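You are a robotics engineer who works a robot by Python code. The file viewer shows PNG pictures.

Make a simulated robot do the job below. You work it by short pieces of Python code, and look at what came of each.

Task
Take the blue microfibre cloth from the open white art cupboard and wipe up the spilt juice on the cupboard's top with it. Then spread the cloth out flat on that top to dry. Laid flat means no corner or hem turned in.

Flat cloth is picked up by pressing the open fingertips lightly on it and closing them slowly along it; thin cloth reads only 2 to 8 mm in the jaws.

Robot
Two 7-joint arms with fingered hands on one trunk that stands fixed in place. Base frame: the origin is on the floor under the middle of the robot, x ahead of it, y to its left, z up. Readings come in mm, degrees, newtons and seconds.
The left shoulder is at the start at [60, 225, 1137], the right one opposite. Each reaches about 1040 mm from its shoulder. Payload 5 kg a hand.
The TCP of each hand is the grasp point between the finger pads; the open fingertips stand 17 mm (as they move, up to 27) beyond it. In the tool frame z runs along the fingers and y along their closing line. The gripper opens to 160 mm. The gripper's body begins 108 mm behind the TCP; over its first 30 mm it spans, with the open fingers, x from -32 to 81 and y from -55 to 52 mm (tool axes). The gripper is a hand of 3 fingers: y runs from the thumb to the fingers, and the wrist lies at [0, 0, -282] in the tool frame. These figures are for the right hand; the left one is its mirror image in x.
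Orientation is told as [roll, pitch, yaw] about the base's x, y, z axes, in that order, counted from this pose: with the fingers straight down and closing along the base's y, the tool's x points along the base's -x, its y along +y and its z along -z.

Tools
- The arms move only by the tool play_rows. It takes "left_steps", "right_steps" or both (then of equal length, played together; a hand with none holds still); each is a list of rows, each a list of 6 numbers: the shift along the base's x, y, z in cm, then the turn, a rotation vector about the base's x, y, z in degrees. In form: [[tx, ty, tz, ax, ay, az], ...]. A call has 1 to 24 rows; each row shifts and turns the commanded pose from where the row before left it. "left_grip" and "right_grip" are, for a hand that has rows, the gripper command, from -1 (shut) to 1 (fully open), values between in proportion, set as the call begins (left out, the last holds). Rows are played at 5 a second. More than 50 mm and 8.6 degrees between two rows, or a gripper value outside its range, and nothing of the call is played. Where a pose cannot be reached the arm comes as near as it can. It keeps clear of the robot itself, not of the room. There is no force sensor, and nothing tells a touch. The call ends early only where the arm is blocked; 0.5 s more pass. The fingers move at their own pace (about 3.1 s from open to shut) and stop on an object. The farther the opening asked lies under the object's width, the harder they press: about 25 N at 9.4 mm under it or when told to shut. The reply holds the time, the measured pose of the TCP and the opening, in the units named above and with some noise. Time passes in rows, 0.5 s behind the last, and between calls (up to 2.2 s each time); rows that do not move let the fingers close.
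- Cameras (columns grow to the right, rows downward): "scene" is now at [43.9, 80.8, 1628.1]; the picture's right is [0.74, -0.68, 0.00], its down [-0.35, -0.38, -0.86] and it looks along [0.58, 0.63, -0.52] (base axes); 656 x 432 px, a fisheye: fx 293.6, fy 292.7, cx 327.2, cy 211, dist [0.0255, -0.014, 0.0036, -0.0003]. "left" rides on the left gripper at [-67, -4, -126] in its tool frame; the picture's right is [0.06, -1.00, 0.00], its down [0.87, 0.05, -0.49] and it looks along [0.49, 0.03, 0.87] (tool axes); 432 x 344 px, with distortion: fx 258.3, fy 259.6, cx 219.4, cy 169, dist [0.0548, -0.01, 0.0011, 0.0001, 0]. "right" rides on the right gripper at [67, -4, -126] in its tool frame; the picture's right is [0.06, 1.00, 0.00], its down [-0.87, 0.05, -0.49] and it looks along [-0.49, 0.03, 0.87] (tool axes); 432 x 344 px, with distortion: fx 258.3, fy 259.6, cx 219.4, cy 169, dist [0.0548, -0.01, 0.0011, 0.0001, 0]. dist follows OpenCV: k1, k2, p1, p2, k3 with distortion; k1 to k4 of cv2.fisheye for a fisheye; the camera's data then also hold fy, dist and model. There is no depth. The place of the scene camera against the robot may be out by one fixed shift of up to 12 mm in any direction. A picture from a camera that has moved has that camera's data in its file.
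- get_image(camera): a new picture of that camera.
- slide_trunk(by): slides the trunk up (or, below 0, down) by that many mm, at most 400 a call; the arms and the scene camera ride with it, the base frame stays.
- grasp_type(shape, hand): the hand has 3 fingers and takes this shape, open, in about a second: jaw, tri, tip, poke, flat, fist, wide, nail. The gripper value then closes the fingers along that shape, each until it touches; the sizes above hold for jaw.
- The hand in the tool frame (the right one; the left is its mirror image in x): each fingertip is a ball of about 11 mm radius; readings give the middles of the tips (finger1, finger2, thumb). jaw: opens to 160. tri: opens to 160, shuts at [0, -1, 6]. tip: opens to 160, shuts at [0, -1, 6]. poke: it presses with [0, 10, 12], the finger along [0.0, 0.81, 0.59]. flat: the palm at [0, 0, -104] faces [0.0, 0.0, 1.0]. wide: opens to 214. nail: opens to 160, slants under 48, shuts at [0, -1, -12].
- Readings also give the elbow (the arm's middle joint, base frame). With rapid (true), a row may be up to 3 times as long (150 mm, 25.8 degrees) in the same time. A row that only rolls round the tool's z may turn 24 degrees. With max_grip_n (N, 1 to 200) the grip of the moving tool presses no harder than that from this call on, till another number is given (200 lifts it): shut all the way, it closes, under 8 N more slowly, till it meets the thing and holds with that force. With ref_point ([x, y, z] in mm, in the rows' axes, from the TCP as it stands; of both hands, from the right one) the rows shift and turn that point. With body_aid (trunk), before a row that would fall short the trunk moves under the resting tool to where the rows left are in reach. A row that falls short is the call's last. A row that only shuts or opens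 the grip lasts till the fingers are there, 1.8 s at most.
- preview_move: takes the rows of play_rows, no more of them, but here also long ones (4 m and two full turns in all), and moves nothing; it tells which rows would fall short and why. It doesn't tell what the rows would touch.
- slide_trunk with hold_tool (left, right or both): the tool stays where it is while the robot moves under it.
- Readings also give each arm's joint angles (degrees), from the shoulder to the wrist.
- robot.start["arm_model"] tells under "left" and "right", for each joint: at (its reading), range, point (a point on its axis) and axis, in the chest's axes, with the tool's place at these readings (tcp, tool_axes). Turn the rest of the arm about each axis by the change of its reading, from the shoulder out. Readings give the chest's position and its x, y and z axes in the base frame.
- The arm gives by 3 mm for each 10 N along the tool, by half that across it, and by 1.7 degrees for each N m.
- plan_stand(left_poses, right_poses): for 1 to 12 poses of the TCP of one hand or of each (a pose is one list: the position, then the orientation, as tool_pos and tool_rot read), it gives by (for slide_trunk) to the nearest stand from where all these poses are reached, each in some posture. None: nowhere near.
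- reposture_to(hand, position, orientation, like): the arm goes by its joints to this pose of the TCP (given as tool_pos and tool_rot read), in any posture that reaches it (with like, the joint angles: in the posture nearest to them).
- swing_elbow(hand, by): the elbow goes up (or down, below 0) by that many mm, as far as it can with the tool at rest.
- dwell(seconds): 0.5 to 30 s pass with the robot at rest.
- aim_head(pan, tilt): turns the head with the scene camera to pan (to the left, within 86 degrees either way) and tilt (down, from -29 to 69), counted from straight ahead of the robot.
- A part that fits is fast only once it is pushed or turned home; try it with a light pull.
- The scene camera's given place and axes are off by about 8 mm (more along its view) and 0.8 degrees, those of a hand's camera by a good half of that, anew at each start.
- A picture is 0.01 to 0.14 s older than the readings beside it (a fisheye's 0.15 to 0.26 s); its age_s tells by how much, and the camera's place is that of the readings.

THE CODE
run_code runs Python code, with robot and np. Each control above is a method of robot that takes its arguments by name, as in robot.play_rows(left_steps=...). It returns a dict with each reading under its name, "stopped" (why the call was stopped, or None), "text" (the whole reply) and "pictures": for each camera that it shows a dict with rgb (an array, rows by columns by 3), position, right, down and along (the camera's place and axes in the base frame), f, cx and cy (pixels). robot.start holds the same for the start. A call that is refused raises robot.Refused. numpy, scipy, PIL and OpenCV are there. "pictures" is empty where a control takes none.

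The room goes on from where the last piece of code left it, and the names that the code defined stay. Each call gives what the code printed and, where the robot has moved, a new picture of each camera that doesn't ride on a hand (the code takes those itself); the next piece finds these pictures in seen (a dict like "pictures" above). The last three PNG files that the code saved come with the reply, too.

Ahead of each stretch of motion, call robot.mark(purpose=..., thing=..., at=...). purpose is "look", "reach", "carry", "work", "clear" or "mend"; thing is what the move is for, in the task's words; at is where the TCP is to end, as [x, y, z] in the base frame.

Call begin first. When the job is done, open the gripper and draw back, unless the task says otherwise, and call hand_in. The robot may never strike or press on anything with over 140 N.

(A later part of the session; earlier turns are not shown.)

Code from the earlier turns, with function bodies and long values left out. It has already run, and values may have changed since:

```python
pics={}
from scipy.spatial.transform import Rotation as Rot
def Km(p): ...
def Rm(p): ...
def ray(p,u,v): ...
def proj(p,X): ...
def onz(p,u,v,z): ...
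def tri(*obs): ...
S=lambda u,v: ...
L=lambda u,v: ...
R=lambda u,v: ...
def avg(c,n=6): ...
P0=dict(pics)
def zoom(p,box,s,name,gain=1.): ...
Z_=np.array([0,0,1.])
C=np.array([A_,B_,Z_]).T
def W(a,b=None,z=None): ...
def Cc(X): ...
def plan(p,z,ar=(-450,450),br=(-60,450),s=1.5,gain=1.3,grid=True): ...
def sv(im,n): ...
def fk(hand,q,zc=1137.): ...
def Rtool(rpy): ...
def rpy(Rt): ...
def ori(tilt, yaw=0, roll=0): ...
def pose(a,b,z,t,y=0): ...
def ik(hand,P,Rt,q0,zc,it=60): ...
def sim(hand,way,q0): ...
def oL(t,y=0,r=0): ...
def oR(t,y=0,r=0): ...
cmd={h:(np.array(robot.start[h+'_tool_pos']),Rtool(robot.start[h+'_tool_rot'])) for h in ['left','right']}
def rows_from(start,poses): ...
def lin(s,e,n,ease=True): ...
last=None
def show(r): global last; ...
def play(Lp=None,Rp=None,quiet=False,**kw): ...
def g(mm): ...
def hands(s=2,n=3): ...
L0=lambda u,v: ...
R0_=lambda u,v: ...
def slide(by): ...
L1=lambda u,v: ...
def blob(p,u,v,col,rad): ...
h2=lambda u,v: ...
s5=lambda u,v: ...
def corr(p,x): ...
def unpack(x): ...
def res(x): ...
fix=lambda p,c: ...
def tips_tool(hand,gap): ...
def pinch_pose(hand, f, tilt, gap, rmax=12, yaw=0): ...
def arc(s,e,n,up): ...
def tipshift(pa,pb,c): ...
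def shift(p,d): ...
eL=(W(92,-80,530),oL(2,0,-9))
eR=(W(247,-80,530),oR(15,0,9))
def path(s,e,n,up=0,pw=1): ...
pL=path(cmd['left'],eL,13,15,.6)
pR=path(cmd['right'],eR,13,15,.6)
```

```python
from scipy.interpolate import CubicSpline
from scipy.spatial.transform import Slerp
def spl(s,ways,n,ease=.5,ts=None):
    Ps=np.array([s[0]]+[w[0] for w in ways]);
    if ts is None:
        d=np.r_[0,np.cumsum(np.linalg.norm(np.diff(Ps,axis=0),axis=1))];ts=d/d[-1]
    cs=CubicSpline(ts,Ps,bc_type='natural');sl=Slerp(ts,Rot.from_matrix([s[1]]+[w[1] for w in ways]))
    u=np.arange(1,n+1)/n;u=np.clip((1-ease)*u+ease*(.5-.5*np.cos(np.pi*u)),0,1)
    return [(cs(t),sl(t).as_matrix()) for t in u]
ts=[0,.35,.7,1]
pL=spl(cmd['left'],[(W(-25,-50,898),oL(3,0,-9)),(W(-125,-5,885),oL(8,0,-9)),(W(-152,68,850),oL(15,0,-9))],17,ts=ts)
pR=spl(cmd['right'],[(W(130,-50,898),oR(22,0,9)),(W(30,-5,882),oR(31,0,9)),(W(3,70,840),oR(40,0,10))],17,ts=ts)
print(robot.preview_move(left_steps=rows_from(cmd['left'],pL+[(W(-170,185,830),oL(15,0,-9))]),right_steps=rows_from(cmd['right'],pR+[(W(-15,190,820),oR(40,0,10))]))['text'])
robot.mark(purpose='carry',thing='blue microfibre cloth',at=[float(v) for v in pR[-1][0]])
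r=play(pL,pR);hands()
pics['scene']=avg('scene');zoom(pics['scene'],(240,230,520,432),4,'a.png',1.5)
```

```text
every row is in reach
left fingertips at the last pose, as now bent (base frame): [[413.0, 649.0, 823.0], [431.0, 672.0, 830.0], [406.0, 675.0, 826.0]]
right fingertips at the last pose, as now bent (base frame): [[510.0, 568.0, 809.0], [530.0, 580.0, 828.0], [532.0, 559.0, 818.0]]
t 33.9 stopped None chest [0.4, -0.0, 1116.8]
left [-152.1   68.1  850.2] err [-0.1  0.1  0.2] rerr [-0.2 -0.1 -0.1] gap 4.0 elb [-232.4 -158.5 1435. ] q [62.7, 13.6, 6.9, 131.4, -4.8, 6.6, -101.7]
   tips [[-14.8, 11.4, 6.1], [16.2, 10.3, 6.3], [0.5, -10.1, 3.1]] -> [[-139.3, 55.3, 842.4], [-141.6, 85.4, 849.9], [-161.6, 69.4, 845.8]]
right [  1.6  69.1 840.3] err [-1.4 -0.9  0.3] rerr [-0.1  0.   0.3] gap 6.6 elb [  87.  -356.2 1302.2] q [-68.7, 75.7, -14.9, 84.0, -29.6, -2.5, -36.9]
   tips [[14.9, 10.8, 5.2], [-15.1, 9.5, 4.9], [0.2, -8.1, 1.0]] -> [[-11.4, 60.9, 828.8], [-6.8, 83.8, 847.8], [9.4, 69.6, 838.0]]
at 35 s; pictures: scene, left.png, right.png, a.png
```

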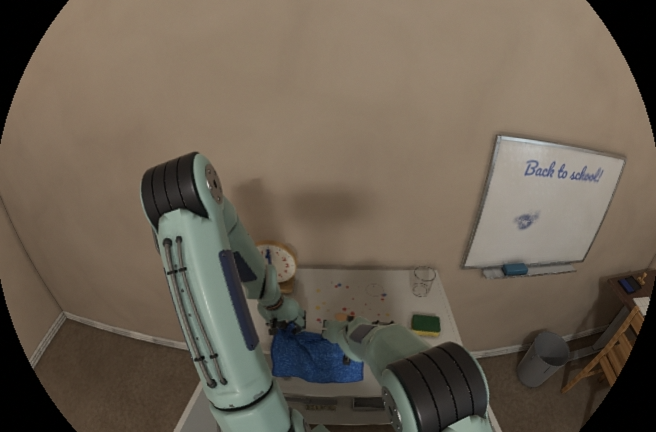

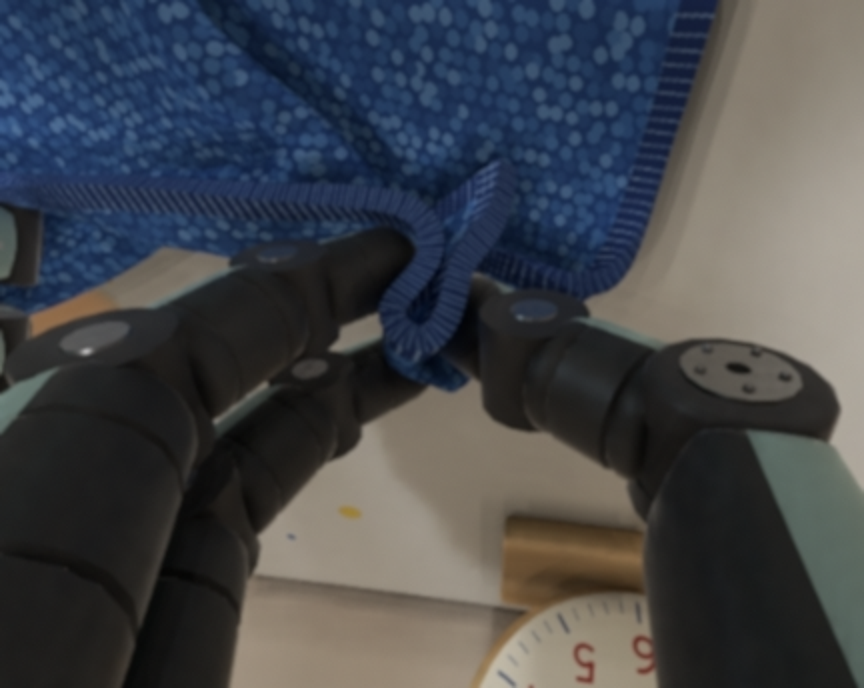

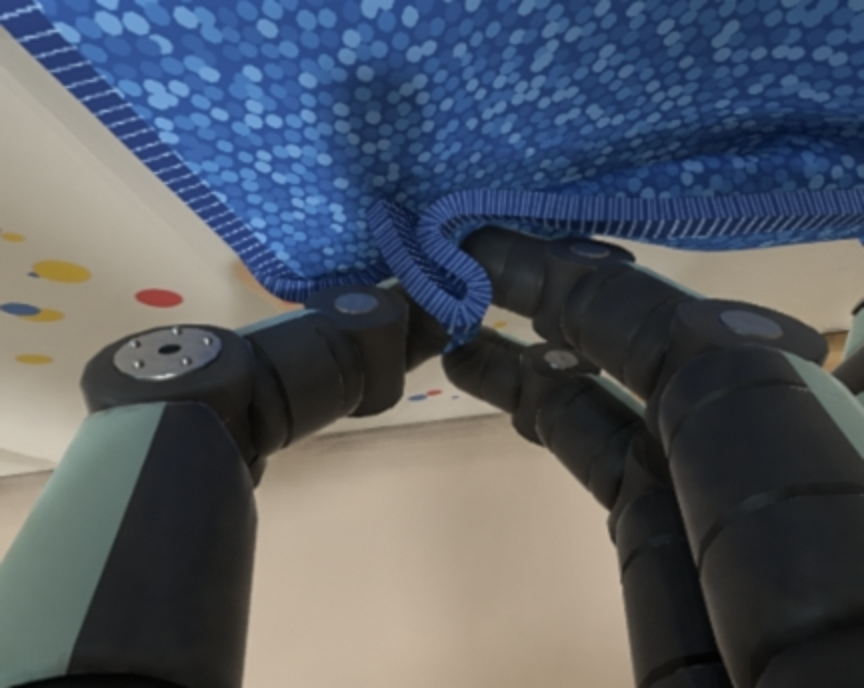

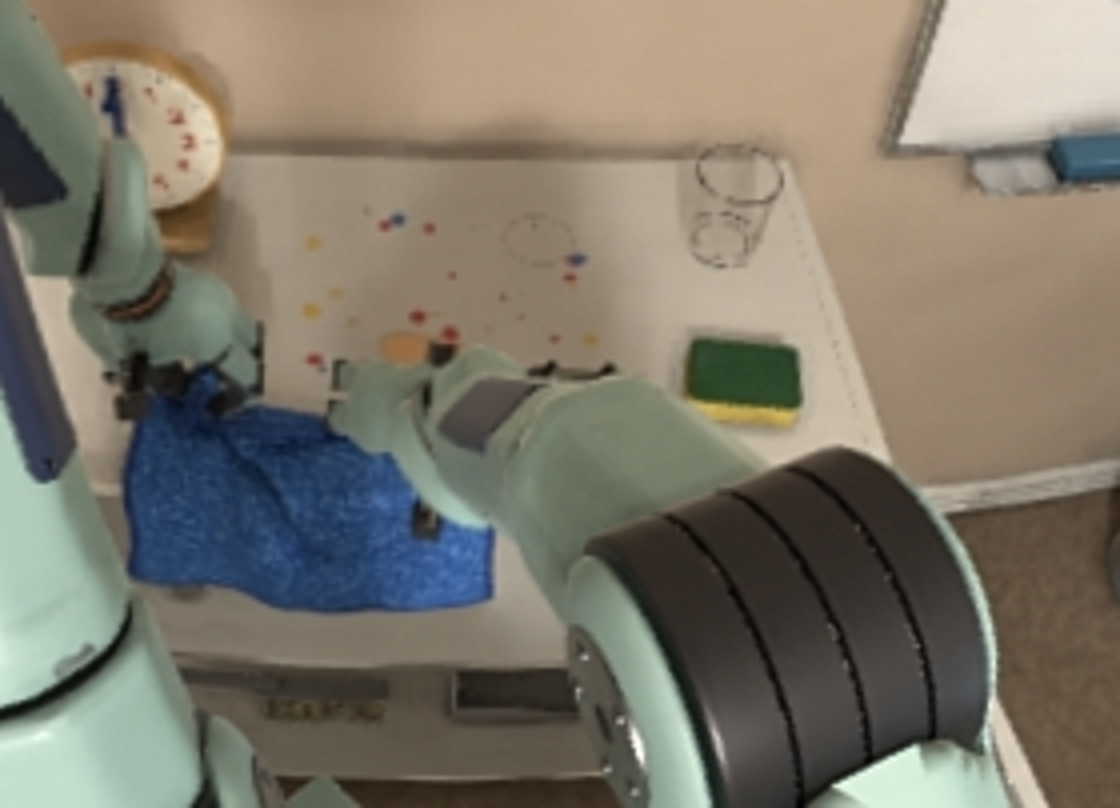

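```python
RR=oR(40,0,10);RL=oL(15,0,-9)
def both(a,b,z,dzl=14): return (W(a-155,b-2,z+dzl),RL),(W(a,b,z),RR)
eL,eR=both(8,84,828)
robot.mark(purpose='work',thing='spilt juice',at=[float(v) for v in eR[0]])
r=play(lin(cmd['left'],eL,4),lin(cmd['right'],eR,4));hands()
```

```text
t 36.4 stopped None chest [0.6, 0.2, 1116.8]
left [-146.3   81.6  842.1] err [ 0.7 -0.4  0.1] rerr [-0.2  0.   0. ] gap 4.0 elb [-230.5 -149.8 1427.2] q [59.9, 15.7, 4.7, 129.3, -5.5, 6.6, -100.2]
   tips [[-14.8, 11.4, 6.1], [16.2, 10.3, 6.3], [0.5, -10.1, 3.1]] -> [[-133.5, 68.8, 834.3], [-135.8, 98.9, 841.8], [-155.8, 82.9, 837.7]]
right [  7.4  85.  828.2] err [-0.6  1.   0.2] rerr [-0.1  0.   0.3] gap 6.6 elb [ 100.6 -349.3 1289.3] q [-66.4, 77.7, -13.5, 80.5, -30.9, -1.2, -38.0]
   tips [[14.9, 10.8, 5.2], [-15.1, 9.5, 4.9], [0.2, -8.1, 1.0]] -> [[-5.6, 76.8, 816.7], [-1.0, 99.6, 835.7], [15.2, 85.5, 825.9]]
at 37 s; pictures: scene, left.png, right.png
```

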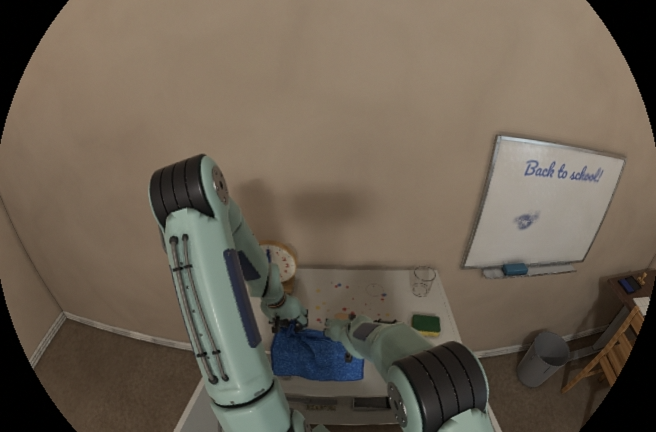

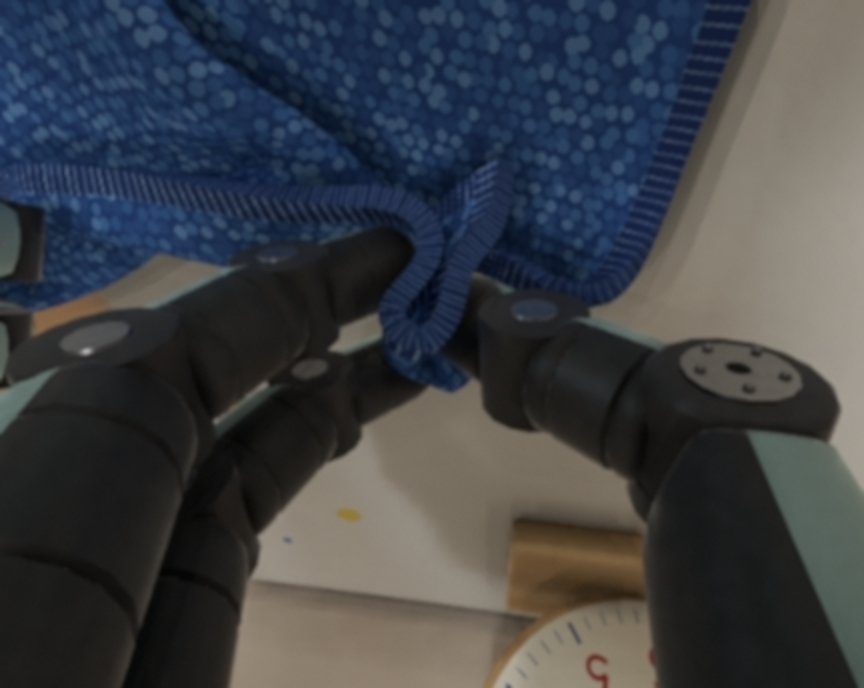

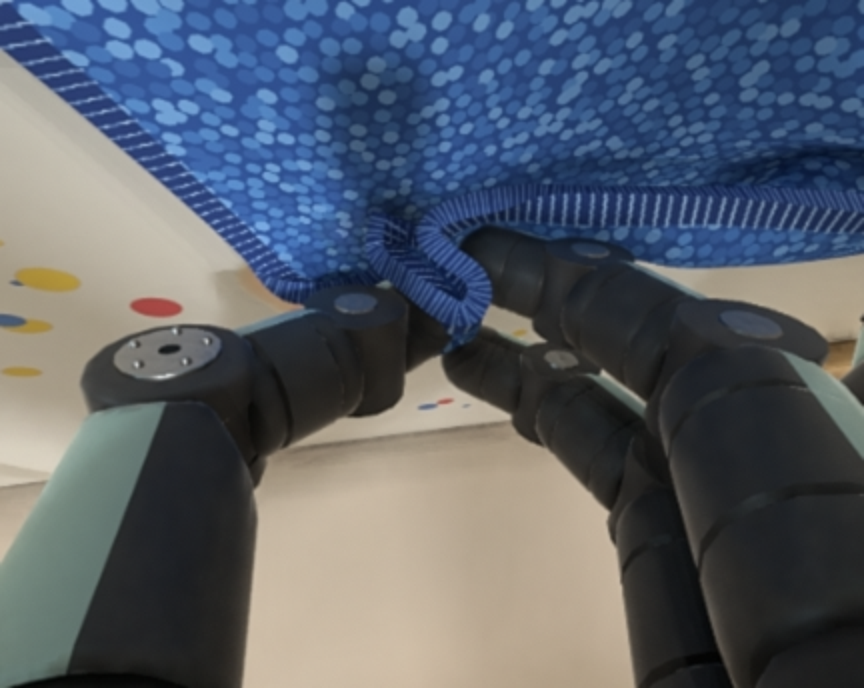

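```python
eL,eR=both(12,88,823)
r=play(lin(cmd['left'],eL,2),lin(cmd['right'],eR,2));hands()
```

```text
t 38.0 stopped None chest [0.2, -0.1, 1116.9]
left [-142.8   85.9  837.6] err [ 0.2 -0.1  0.6] rerr [-0.1  0.  -0.1] gap 4.0 elb [-225.1 -142.  1423.5] q [58.2, 16.7, 3.4, 128.8, -5.6, 5.9, -99.2]
   tips [[-14.8, 11.4, 6.1], [16.2, 10.3, 6.3], [0.5, -10.1, 3.1]] -> [[-130.1, 73.1, 829.8], [-132.3, 103.1, 837.3], [-152.3, 87.2, 833.2]]
right [  8.   88.2 826.8] err [-4.   0.2  3.8] rerr [0.1 0.3 0.4] gap 6.5 elb [ 103.4 -346.3 1284. ] q [-65.7, 78.1, -13.1, 79.9, -31.2, -1.4, -38.2]
   tips [[14.9, 10.8, 5.2], [-15.1, 9.5, 4.9], [0.2, -8.1, 1.0]] -> [[-5.0, 80.1, 815.4], [-0.4, 102.9, 834.4], [15.8, 88.7, 824.5]]
at 38 s; pictures: scene, left.png, right.png
```

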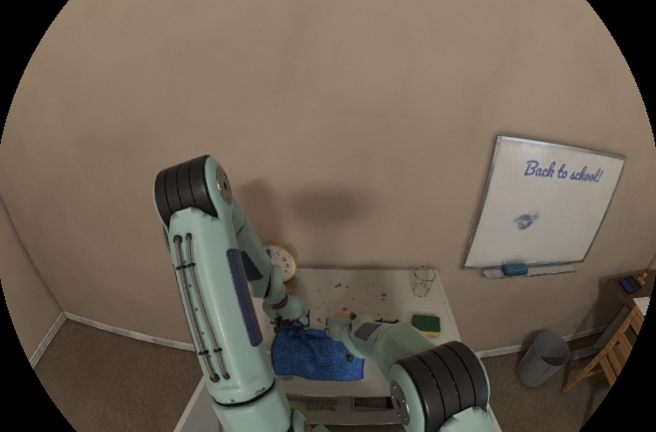

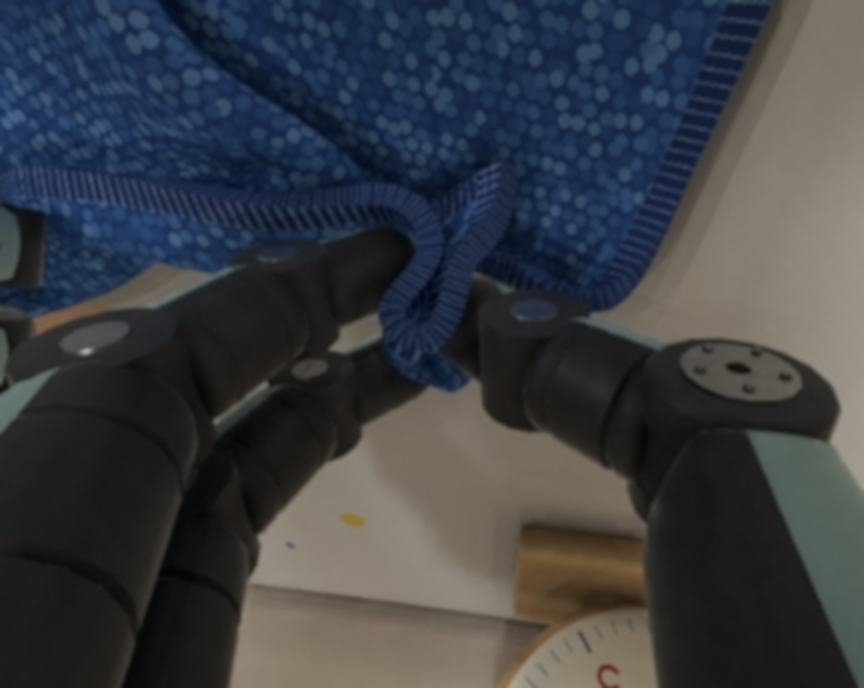

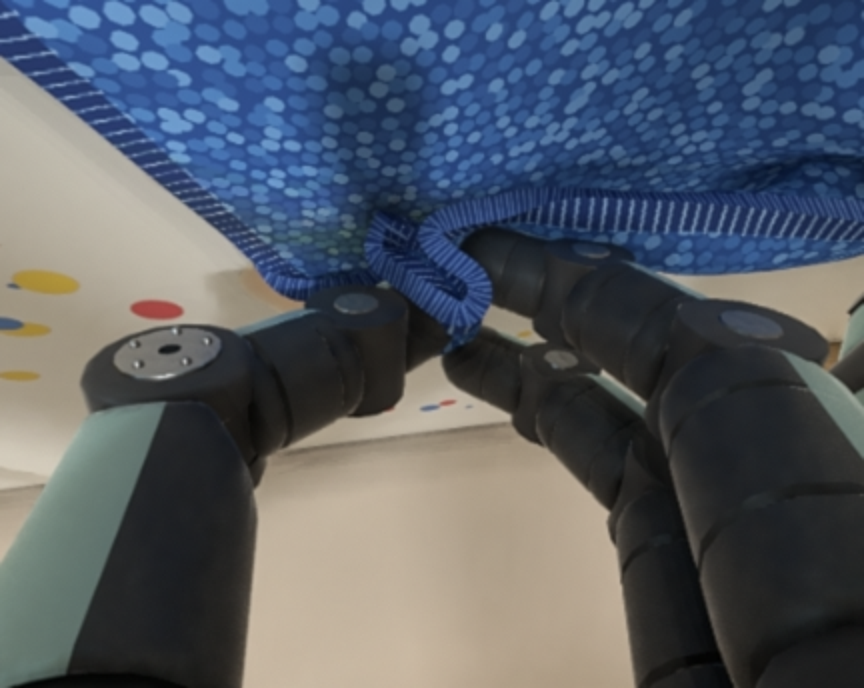

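```python
pL=[];pR=[]
for i in range(1,25):
    a=42-43*np.cos(2*np.pi*(i+.6)/8.2);b=88+102*i/24
    l,r_=both(a,b,824.5,13);pL.append(l);pR.append(r_)
robot.mark(purpose='work',thing='spilt juice',at=[float(v) for v in pR[-1][0]])
r=play(pL,pR);hands()
pics['scene']=avg('scene');zoom(pics['scene'],(240,230,520,432),4,'a.png',1.5)
```

```text
t 43.5 stopped None chest [0.6, -0.0, 1117.0]
left [-153.2  189.2  836.5] err [ 2.8  1.2 -1. ] rerr [-0.2 -0.1 -0.1] gap 3.9 elb [-230.4 -104.1 1384.8] q [59.1, 24.9, 6.3, 109.0, -13.8, 19.6, -97.8]
   tips [[-14.8, 11.4, 6.1], [16.2, 10.3, 6.3], [0.5, -10.1, 3.1]] -> [[-140.5, 176.5, 828.7], [-142.7, 206.5, 836.2], [-162.7, 190.5, 832.1]]
right [ -0.2 187.9 827.7] err [ 0.8 -2.1  3.2] rerr [-0.1  0.   0.2] gap 6.6 elb [ 143.9 -302.5 1171.8] q [-54.1, 92.6, 5.2, 43.9, -41.6, 25.2, -59.0]
   tips [[14.9, 10.8, 5.2], [-15.1, 9.5, 4.9], [0.2, -8.1, 1.0]] -> [[-13.2, 179.7, 816.2], [-8.6, 202.6, 835.2], [7.6, 188.4, 825.4]]
at 44 s; pictures: scene, left.png, right.png, a.png
```

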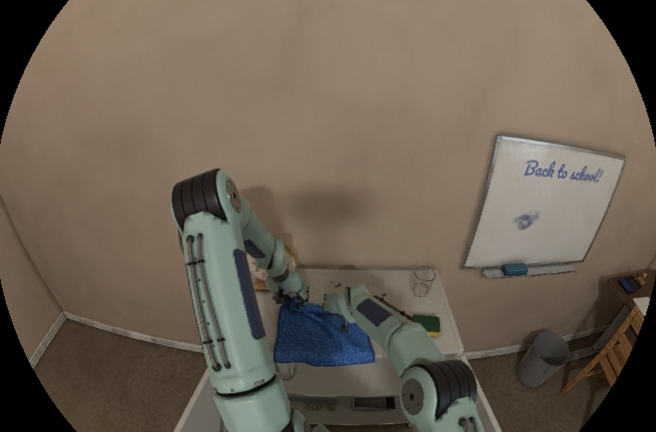

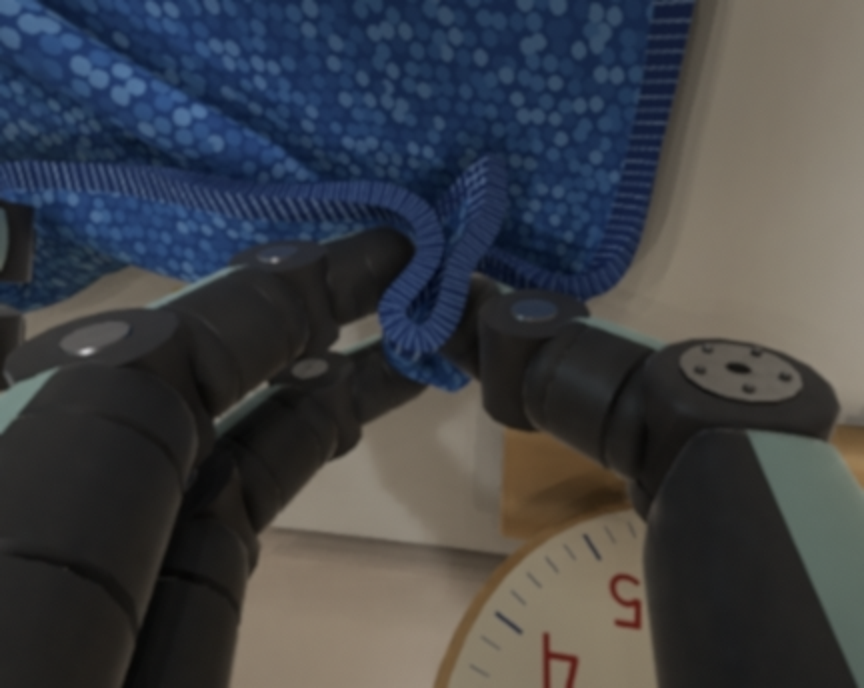

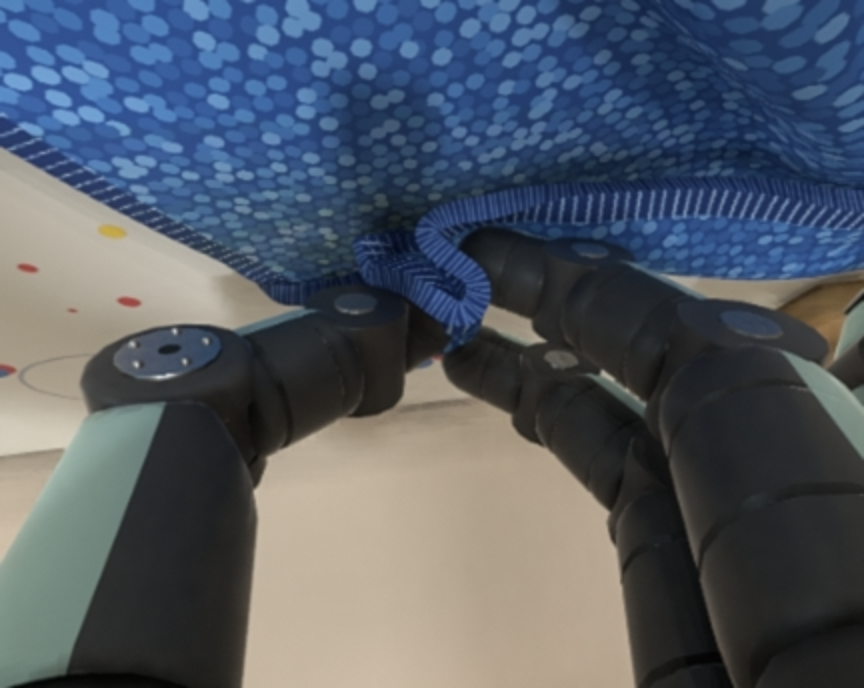

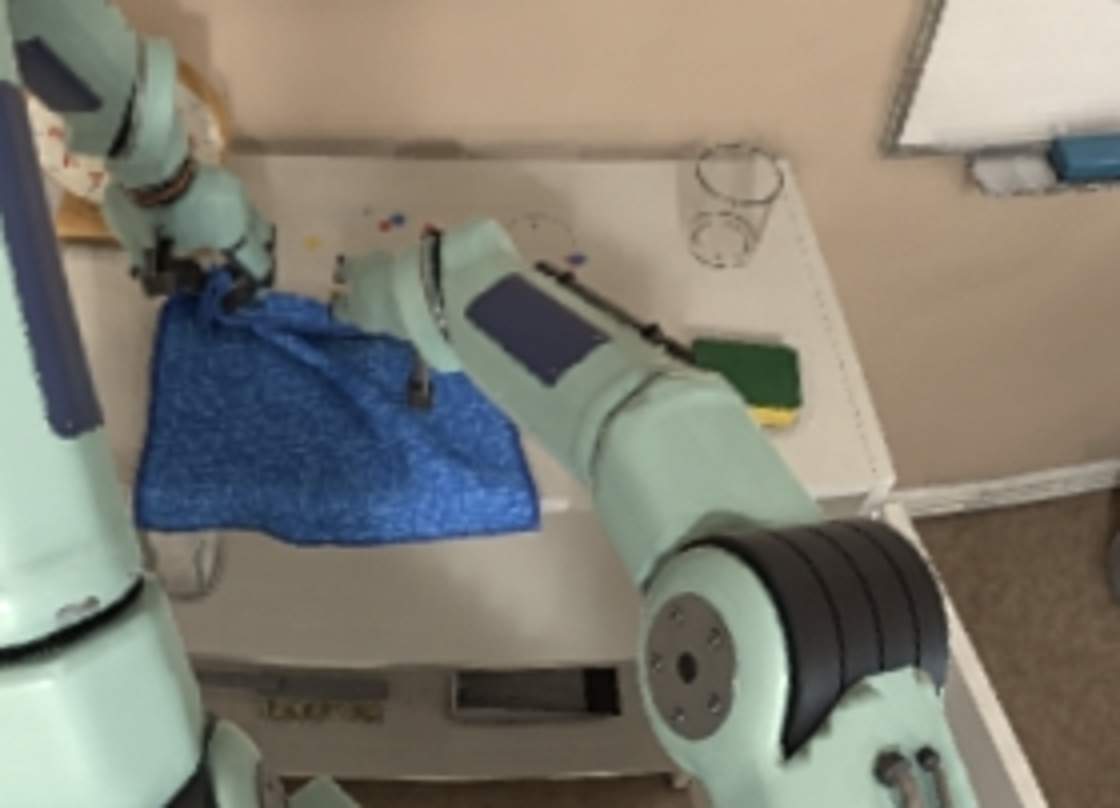

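```python
pL=[];pR=[]
for i in range(1,25):
    a=43-45*np.cos(2*np.pi*i/8);b=190-2*i/4 if i<=4 else 188-(i-4)*4.6
    l,r_=both(a,b,824.5,13);pL.append(l);pR.append(r_)
robot.mark(purpose='work',thing='spilt juice',at=[float(v) for v in pR[-1][0]])
r=play(pL,pR);hands()
pics['scene']=avg('scene');zoom(pics['scene'],(240,230,520,432),4,'a.png',1.5)
```

```text
t 49.6 stopped None chest [0.7, -0.0, 1116.9]
left [-157.5   94.2  839. ] err [-0.5  0.2  1.5] rerr [-0.1 -0.1 -0.1] gap 3.9 elb [-239.1 -143.7 1417.7] q [64.3, 17.3, 8.4, 126.8, -10.1, 7.8, -97.6]
   tips [[-14.8, 11.4, 6.1], [16.2, 10.3, 6.3], [0.5, -10.1, 3.1]] -> [[-144.7, 81.4, 831.2], [-147.0, 111.4, 838.7], [-167.0, 95.5, 834.6]]
right [ -4.5  96.8 827.5] err [-2.5  0.8  3. ] rerr [ 0.  -0.1  0.2] gap 6.6 elb [  98.3 -343.7 1275.9] q [-66.0, 79.5, -12.2, 76.6, -32.9, 1.5, -37.6]
   tips [[14.9, 10.8, 5.2], [-15.1, 9.5, 4.9], [0.2, -8.1, 1.0]] -> [[-17.5, 88.7, 816.0], [-12.9, 111.5, 835.0], [3.3, 97.3, 825.2]]
at 51 s; pictures: scene, left.png, right.png, a.png
```

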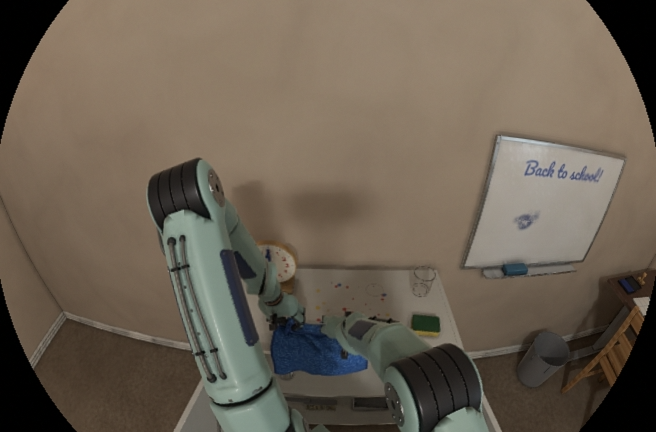

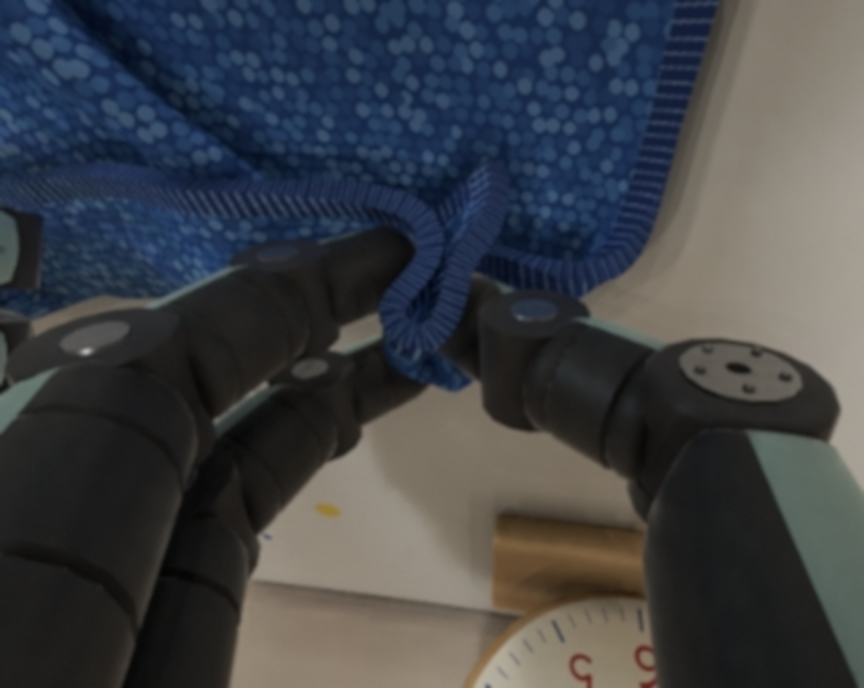

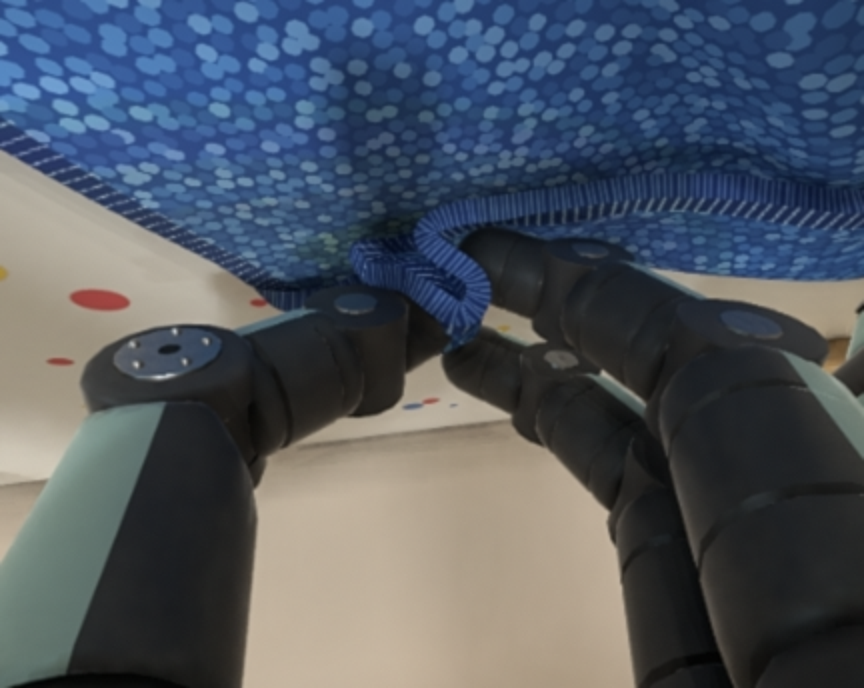

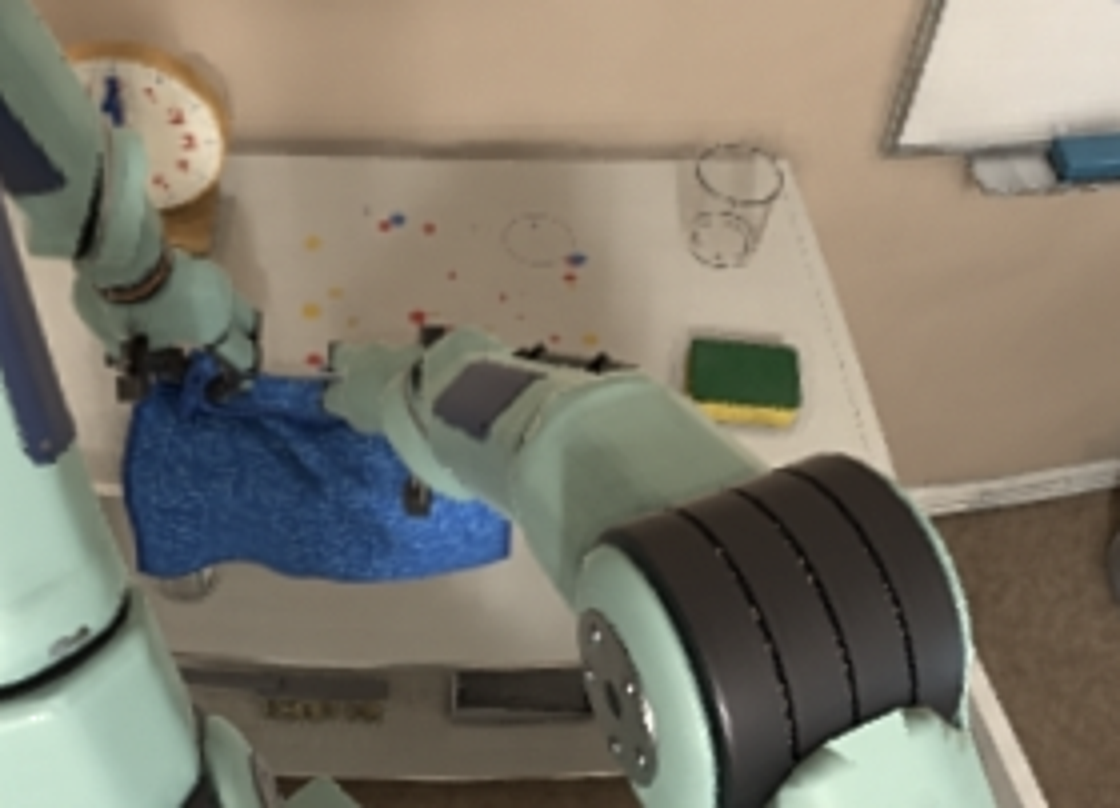

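```python
ts=[0,.33,.7,1]
wL=[(W(-105,135,935),oL(35,-2,-6)),(W(-55,230,1060),oL(58,-4,-3)),(W(-46,305,1112),oL(75,-6,0))]
wR=[(W(52,135,930),oR(50,2,7)),(W(103,230,1060),oR(65,4,3)),(W(112,305,1112),oR(76,6,0))]
pL=spl(cmd['left'],wL,21,.7,ts);pR=spl(cmd['right'],wR,21,.7,ts)
endL=[(W(-46,190,960),oL(50,-3,-4)),(W(-46,66,815),oL(15,0,-9))];endR=[(W(112,190,960),oR(52,3,4)),(W(112,66,815),oR(20,0,9))]
print(robot.preview_move(left_steps=rows_from(cmd['left'],pL+endL),right_steps=rows_from(cmd['right'],pR+endR))['text'])
sim('left',[(*cmd['left'],1117)]+[(*w,1117) for w in wL+endL],last['left_joint angles'])
sim('right',[(*cmd['right'],1117)]+[(*w,1117) for w in wR+endR],last['right_joint angles'])
```

```text
every row is in reach
left fingertips at the last pose, as now bent (base frame): [[416.0, 478.0, 808.0], [435.0, 500.0, 815.0], [410.0, 503.0, 811.0]]
right fingertips at the last pose, as now bent (base frame): [[511.0, 386.0, 808.0], [533.0, 404.0, 817.0], [534.0, 381.0, 813.0]]
left [-157.    94.   837.5] q [ 63.5  17.3   7.6 126.9 -10.2   7.5 -97.1] e0.0 elb [-236.3 -143.2 1419.4] wr [-199.6   21.1 1106.3]
left [-105.  135.  935.] q [  25.7    7.   -21.4  136.2   10.6  -13.9 -100.2] e0.0 elb [-186.4 -199.3 1470.4] wr [-134.8  -25.7 1164.6]
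left [ -55.  230. 1060.] q [  14.8    4.8  -21.1  131.7   28.5  -33.4 -106.8] e0.0 elb [-179.7 -215.6 1479.6] wr [ -79.5   -7.9 1209.1]
left [ -46.  305. 1112.] q [ 18.4  12.1 -19.8 125.1  18.9 -51.8 -91.3] e0.0 elb [-156.7 -173.3 1461.5] wr [ -74.5   34.3 1184.9]
left [-46. 190. 960.] q [ 17.7  13.7 -20.4 136.3  23.8 -38.3 -94.9] e0.0 elb [-149.8 -165.2 1457.4] wr [ -70.   -24.9 1140.7]
left [-46.  66. 815.] q [ 29.   22.4 -14.7 133.3  12.2  -4.7 -97.7] e0.0 elb [-147.  -112.3 1418.3] wr [ -88.6   -6.9 1083.8]
right [ -2.   96.  824.5] q [-66.1  79.7 -12.5  76.6 -32.7   1.3 -37.4] e0.0 elb [  96.7 -342.8 1274. ] wr [  35.4  -85.1 1037. ]
right [ 52. 135. 930.] q [-67.3  72.4 -19.6  79.6 -32.3  -4.9 -37.4] e0.0 elb [ 108.7 -364.1 1321.4] wr [  81.5  -79.9 1109.7]
right [ 103.  230. 1060.] q [-62.5  72.7 -22.   64.3 -35.4  -6.2 -39.9] e0.0 elb [ 140.  -352.4 1314.8] wr [ 127.   -24.3 1178.9]
right [ 112.  305. 1112.] q [-55.4  82.8 -17.1  39.8 -41.6  -3.7 -42.6] e0.0 elb [ 165.5 -316.1 1241.4] wr [ 140.5   33.2 1180.2]
right [112. 190. 960.] q [-54.6  73.   -8.4  67.8 -44.7   4.7 -46. ] e0.0 elb [ 182.7 -340.  1302.3] wr [ 135.6  -31.  1133. ]
right [112.  66. 815.] q [-39.9  77.9  13.7  67.8 -44.8  38.7 -73.9] e0.0 elb [ 259.2 -320.8 1251.9] wr [ 153.4  -30.3 1076.5]
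at 51 s; pictures: scene
```

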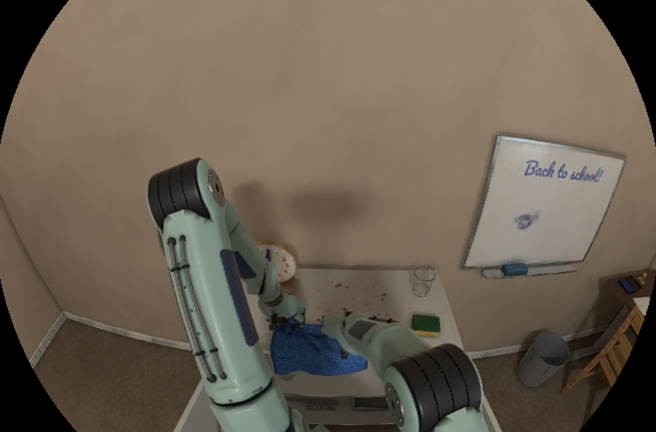

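```python
robot.mark(purpose='carry',thing='blue microfibre cloth',at=[float(v) for v in pR[-1][0]])
r=play(pL,pR);hands()
pics['scene']=avg('scene',8);P6=dict(pics);zoom(pics['scene'],(250,190,480,380),5,'a.png',1.5)
```

```text
t 55.8 stopped None chest [0.4, 0.3, 1116.6]
left [ -46.3  305.1 1111.2] err [-0.3  0.1 -0.8] rerr [-0.2 -0.1 -0.4] gap 3.9 elb [-163.8 -174.2 1458.4] q [22.5, 11.7, -15.4, 125.1, 18.7, -51.6, -92.2]
   tips [[-14.5, 11.0, 5.1], [15.3, 10.8, 6.6], [0.5, -10.1, 3.1]] -> [[-35.2, 305.0, 1095.9], [-34.4, 314.2, 1124.3], [-56.0, 309.3, 1110.8]]
right [ 110.1  304.2 1110.4] err [-1.9 -0.8 -1.6] rerr [0.2 0.1 0.1] gap 5.8 elb [ 161.8 -317.5 1239.8] q [-55.9, 82.9, -18.3, 40.1, -40.7, -4.4, -41.8]
   tips [[14.9, 10.8, 5.2], [-14.7, 8.6, 5.3], [0.5, -7.9, 2.2]] -> [[99.1, 304.5, 1094.7], [100.6, 311.9, 1123.4], [117.7, 307.0, 1109.4]]
at 57 s; pictures: scene, left.png, right.png, a.png
```

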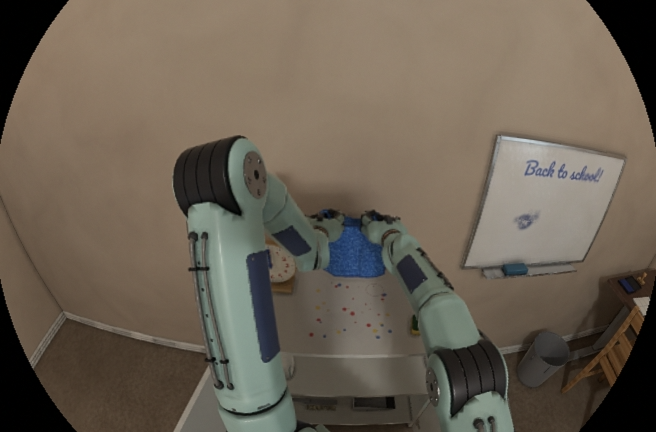

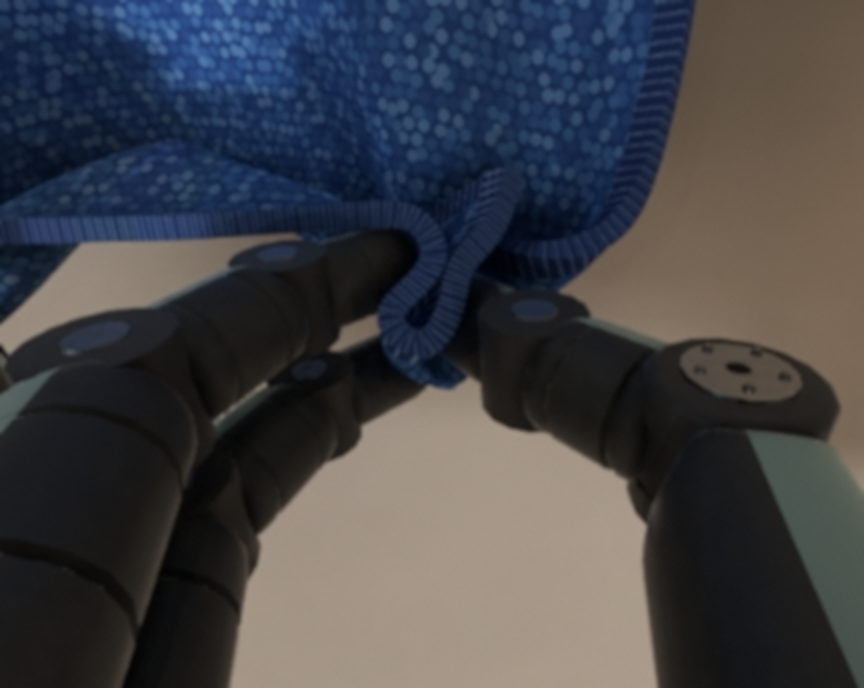

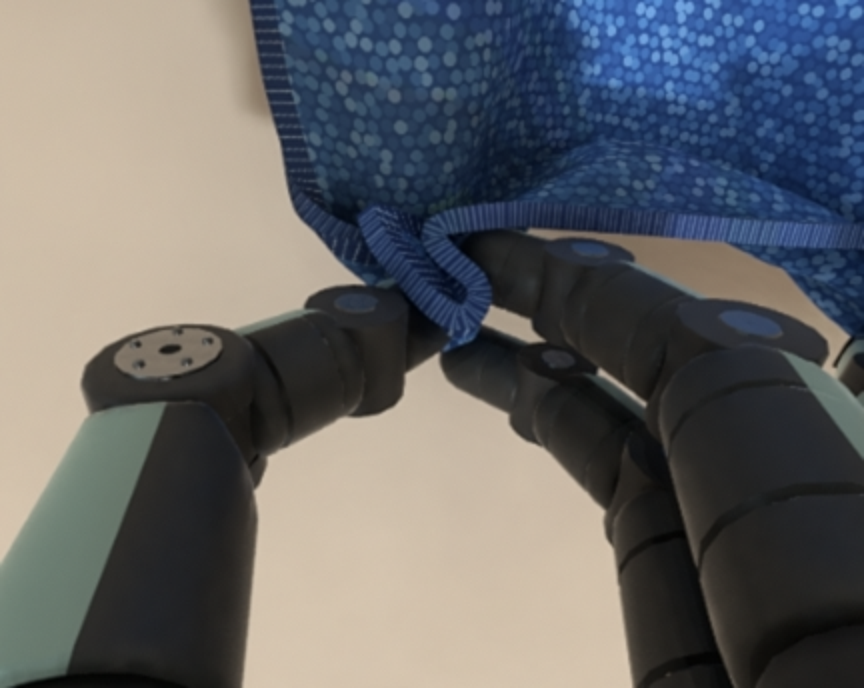

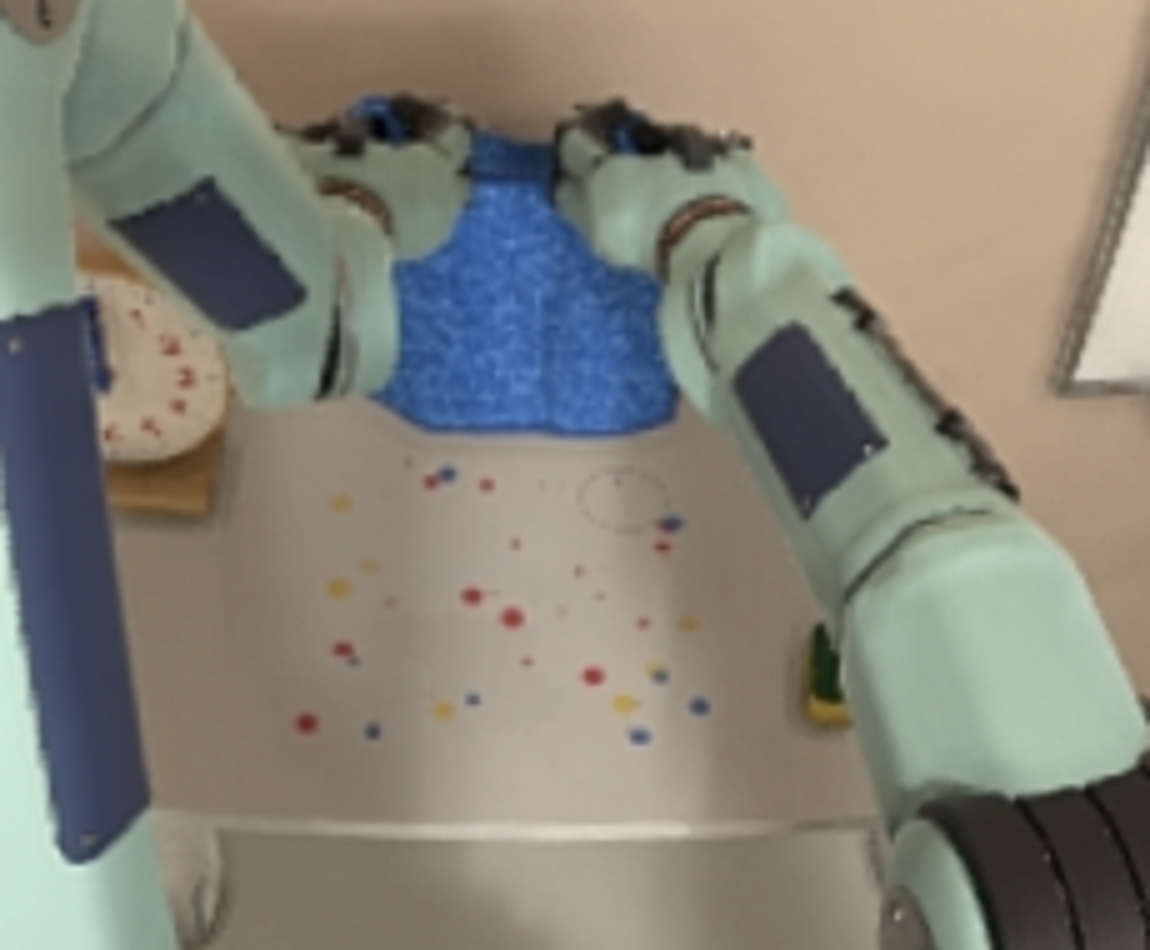

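```python
pics['scene']=avg('scene',20);P6=dict(pics)
def chroma(p):
    im=plan(fix(p,'scene'),798,ar=(-200,280),br=(-10,420),s=1.4,gain=1,grid=False).astype(float)
    c=(im[...,0]-im[...,2])/(im.sum(2)+1);c=c-np.median(c)
    return np.hstack([np.clip(im*1.5,0,255),np.repeat(np.clip(128+c*3000,0,255)[...,None],3,2)]).astype(np.uint8)
sv(np.vstack([chroma(P0['scene']),chroma(P6['scene'])]),'a.png')
ps=fix(P6['scene'],'scene')
for u,v in [(380,403),(425,430),(520,432),(600,435),(665,422),(678,400)]:
    o,d=ray(ps,250+(u+.5)/5-.5,190+(v+.5)/5-.5)
    print([Cc(o+d*(z-o[2])/d[2]) for z in (800,820,840,860)])
```

```text
[array([-51.7, 389.7, 800. ]), array([-50.9, 368. , 820. ]), array([-50.1, 346.3, 840. ]), array([-49.4, 324.5, 860. ])]
[array([-15.1, 359.2, 800. ]), array([-15.3, 338.2, 820. ]), array([-15.4, 317.2, 840. ]), array([-15.6, 296.2, 860. ])]
[array([ 59.8, 358.5, 800. ]), array([ 57.8, 337.6, 820. ]), array([ 55.8, 316.6, 840. ]), array([ 53.8, 295.6, 860. ])]
[array([123.1, 355.7, 800. ]), array([119.5, 334.8, 820. ]), array([115.9, 313.9, 840. ]), array([112.4, 293. , 860. ])]
[array([176.9, 370.9, 800. ]), array([172. , 349.6, 820. ]), array([167.1, 328.4, 840. ]), array([162.2, 307.1, 860. ])]
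[array([190.8, 397.2, 800. ]), array([185.6, 375.3, 820. ]), array([180.3, 353.4, 840. ]), array([175. , 331.5, 860. ])]
at 58 s; pictures: a.png
```

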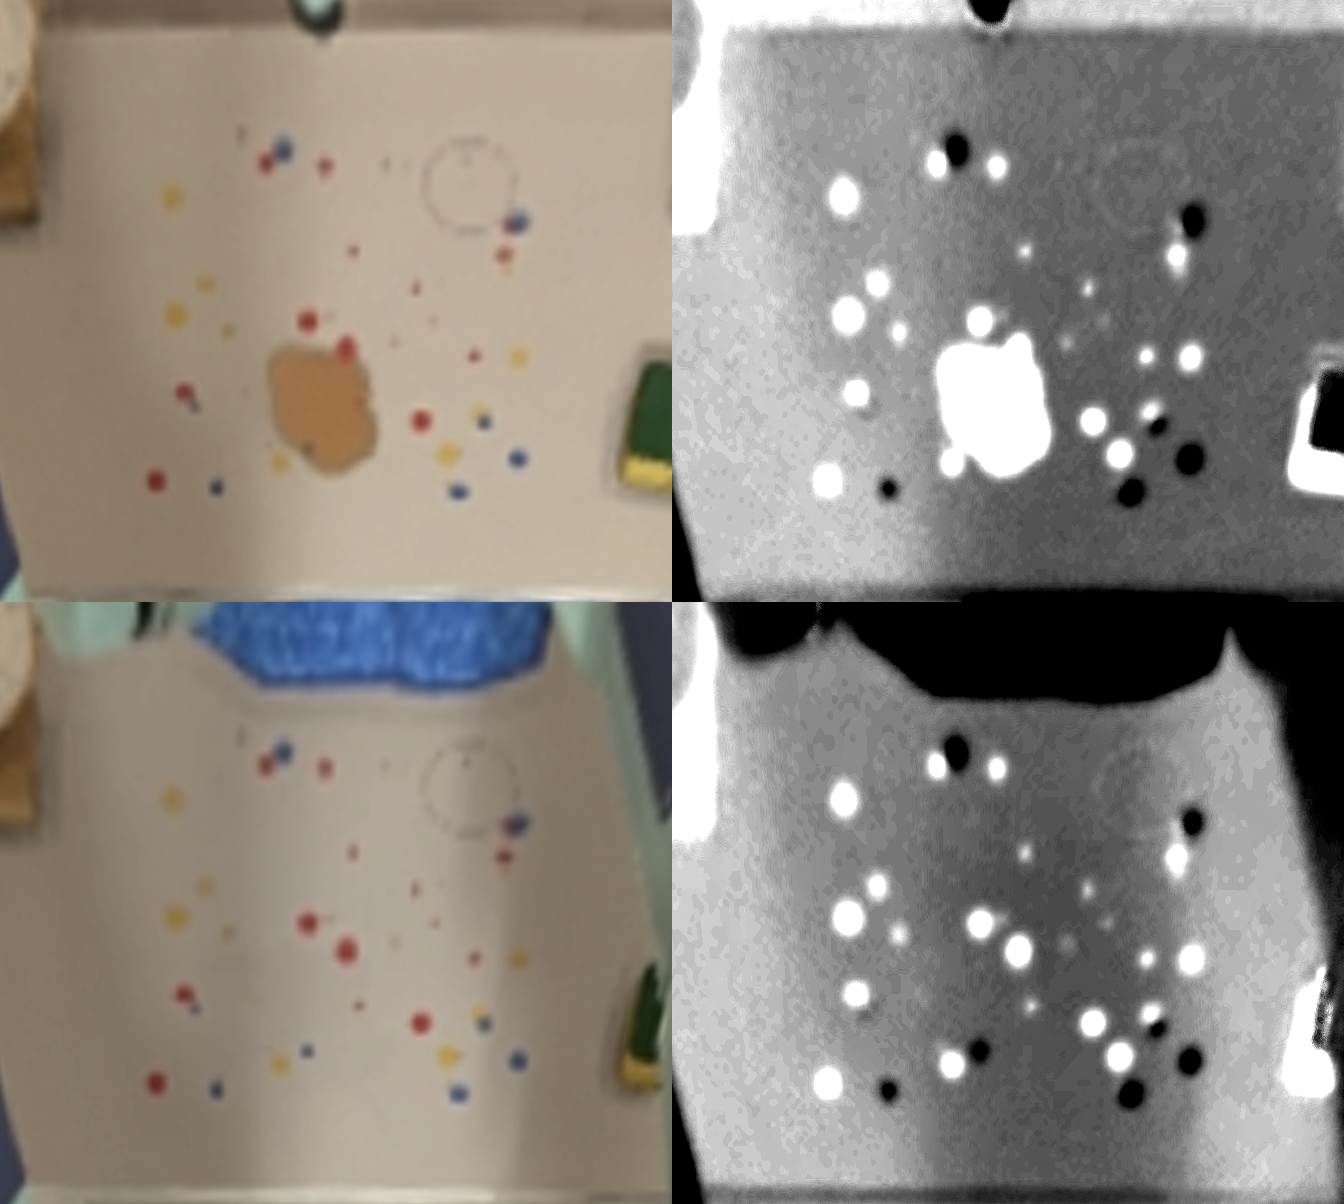

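```python
def lay(b,z,t,ac=29):
    k=(76-t)/51
    return (W(ac-79,b,z),oL(t,-6*(1-k),-8*k)),(W(ac+79,b,z),oR(t,6*(1-k),8*k))
w=[lay(322,1096,77,31),lay(312,1076,75),lay(275,1054,71),lay(230,1022,65),lay(187,984,58),lay(152,944,51)]
ts=[0,.14,.26,.42,.6,.8,1]
pL=spl(cmd['left'],[x[0] for x in w],20,.3,ts);pR=spl(cmd['right'],[x[1] for x in w],20,.3,ts)
print([Cc(p[0]).round().tolist() for p in pR])
pv=robot.preview_move(left_steps=rows_from(cmd['left'],pL),right_steps=rows_from(cmd['right'],pR))['text'];print(pv)
if pv.startswith('every row'):
    robot.mark(purpose='work',thing='blue microfibre cloth',at=[float(v) for v in pR[-1][0]])
    r=play(pL,pR);hands()
    pics['scene']=avg('scene',6);zoom(pics['scene'],(250,220,480,400),5,'a.png',1.5)
```

```text
[[112.0, 311.0, 1108.0], [111.0, 317.0, 1104.0], [110.0, 321.0, 1099.0], [109.0, 322.0, 1091.0], [109.0, 318.0, 1083.0], [108.0, 310.0, 1074.0], [108.0, 298.0, 1067.0], [108.0, 284.0, 1059.0], [108.0, 269.0, 1051.0], [108.0, 255.0, 1041.0], [108.0, 240.0, 1030.0], [108.0, 226.0, 1019.0], [108.0, 213.0, 1008.0], [108.0, 201.0, 998.0], [108.0, 191.0, 988.0], [108.0, 181.0, 978.0], [108.0, 173.0, 968.0], [108.0, 165.0, 960.0], [108.0, 158.0, 951.0], [108.0, 152.0, 944.0]]
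every row is in reach
left fingertips at the last pose, as now bent (base frame): [[478.0, 547.0, 931.0], [492.0, 562.0, 953.0], [469.0, 569.0, 942.0]]
right fingertips at the last pose, as now bent (base frame): [[574.0, 454.0, 931.0], [589.0, 465.0, 954.0], [593.0, 446.0, 943.0]]
t 62.1 stopped None chest [0.8, -0.1, 1116.6]
left [-49.6 150.5 945.1] err [ 0.4 -1.5  1.1] rerr [-0.  -0.2 -0.3] gap 3.9 elb [-155.8 -166.1 1456.9] q [21.8, 13.6, -16.6, 143.5, 23.5, -47.9, -89.9]
   tips [[-14.5, 11.0, 5.1], [15.1, 10.4, 6.6], [0.5, -10.1, 3.1]] -> [[-37.9, 144.6, 931.5], [-38.9, 164.5, 953.4], [-59.3, 153.7, 942.8]]
right [107.5 151.7 944.7] err [-0.5 -0.3  0.7] rerr [ 0.2 -0.1  0.1] gap 5.9 elb [ 150.5 -356.8 1325.6] q [-61.3, 70.6, -17.6, 78.0, -40.0, -3.9, -39.1]
   tips [[14.9, 10.8, 5.2], [-14.7, 8.6, 5.3], [0.5, -7.9, 2.2]] -> [[96.1, 145.7, 930.6], [98.7, 164.6, 953.4], [115.2, 153.5, 942.4]]
at 62 s; pictures: scene, left.png, right.png, a.png
```

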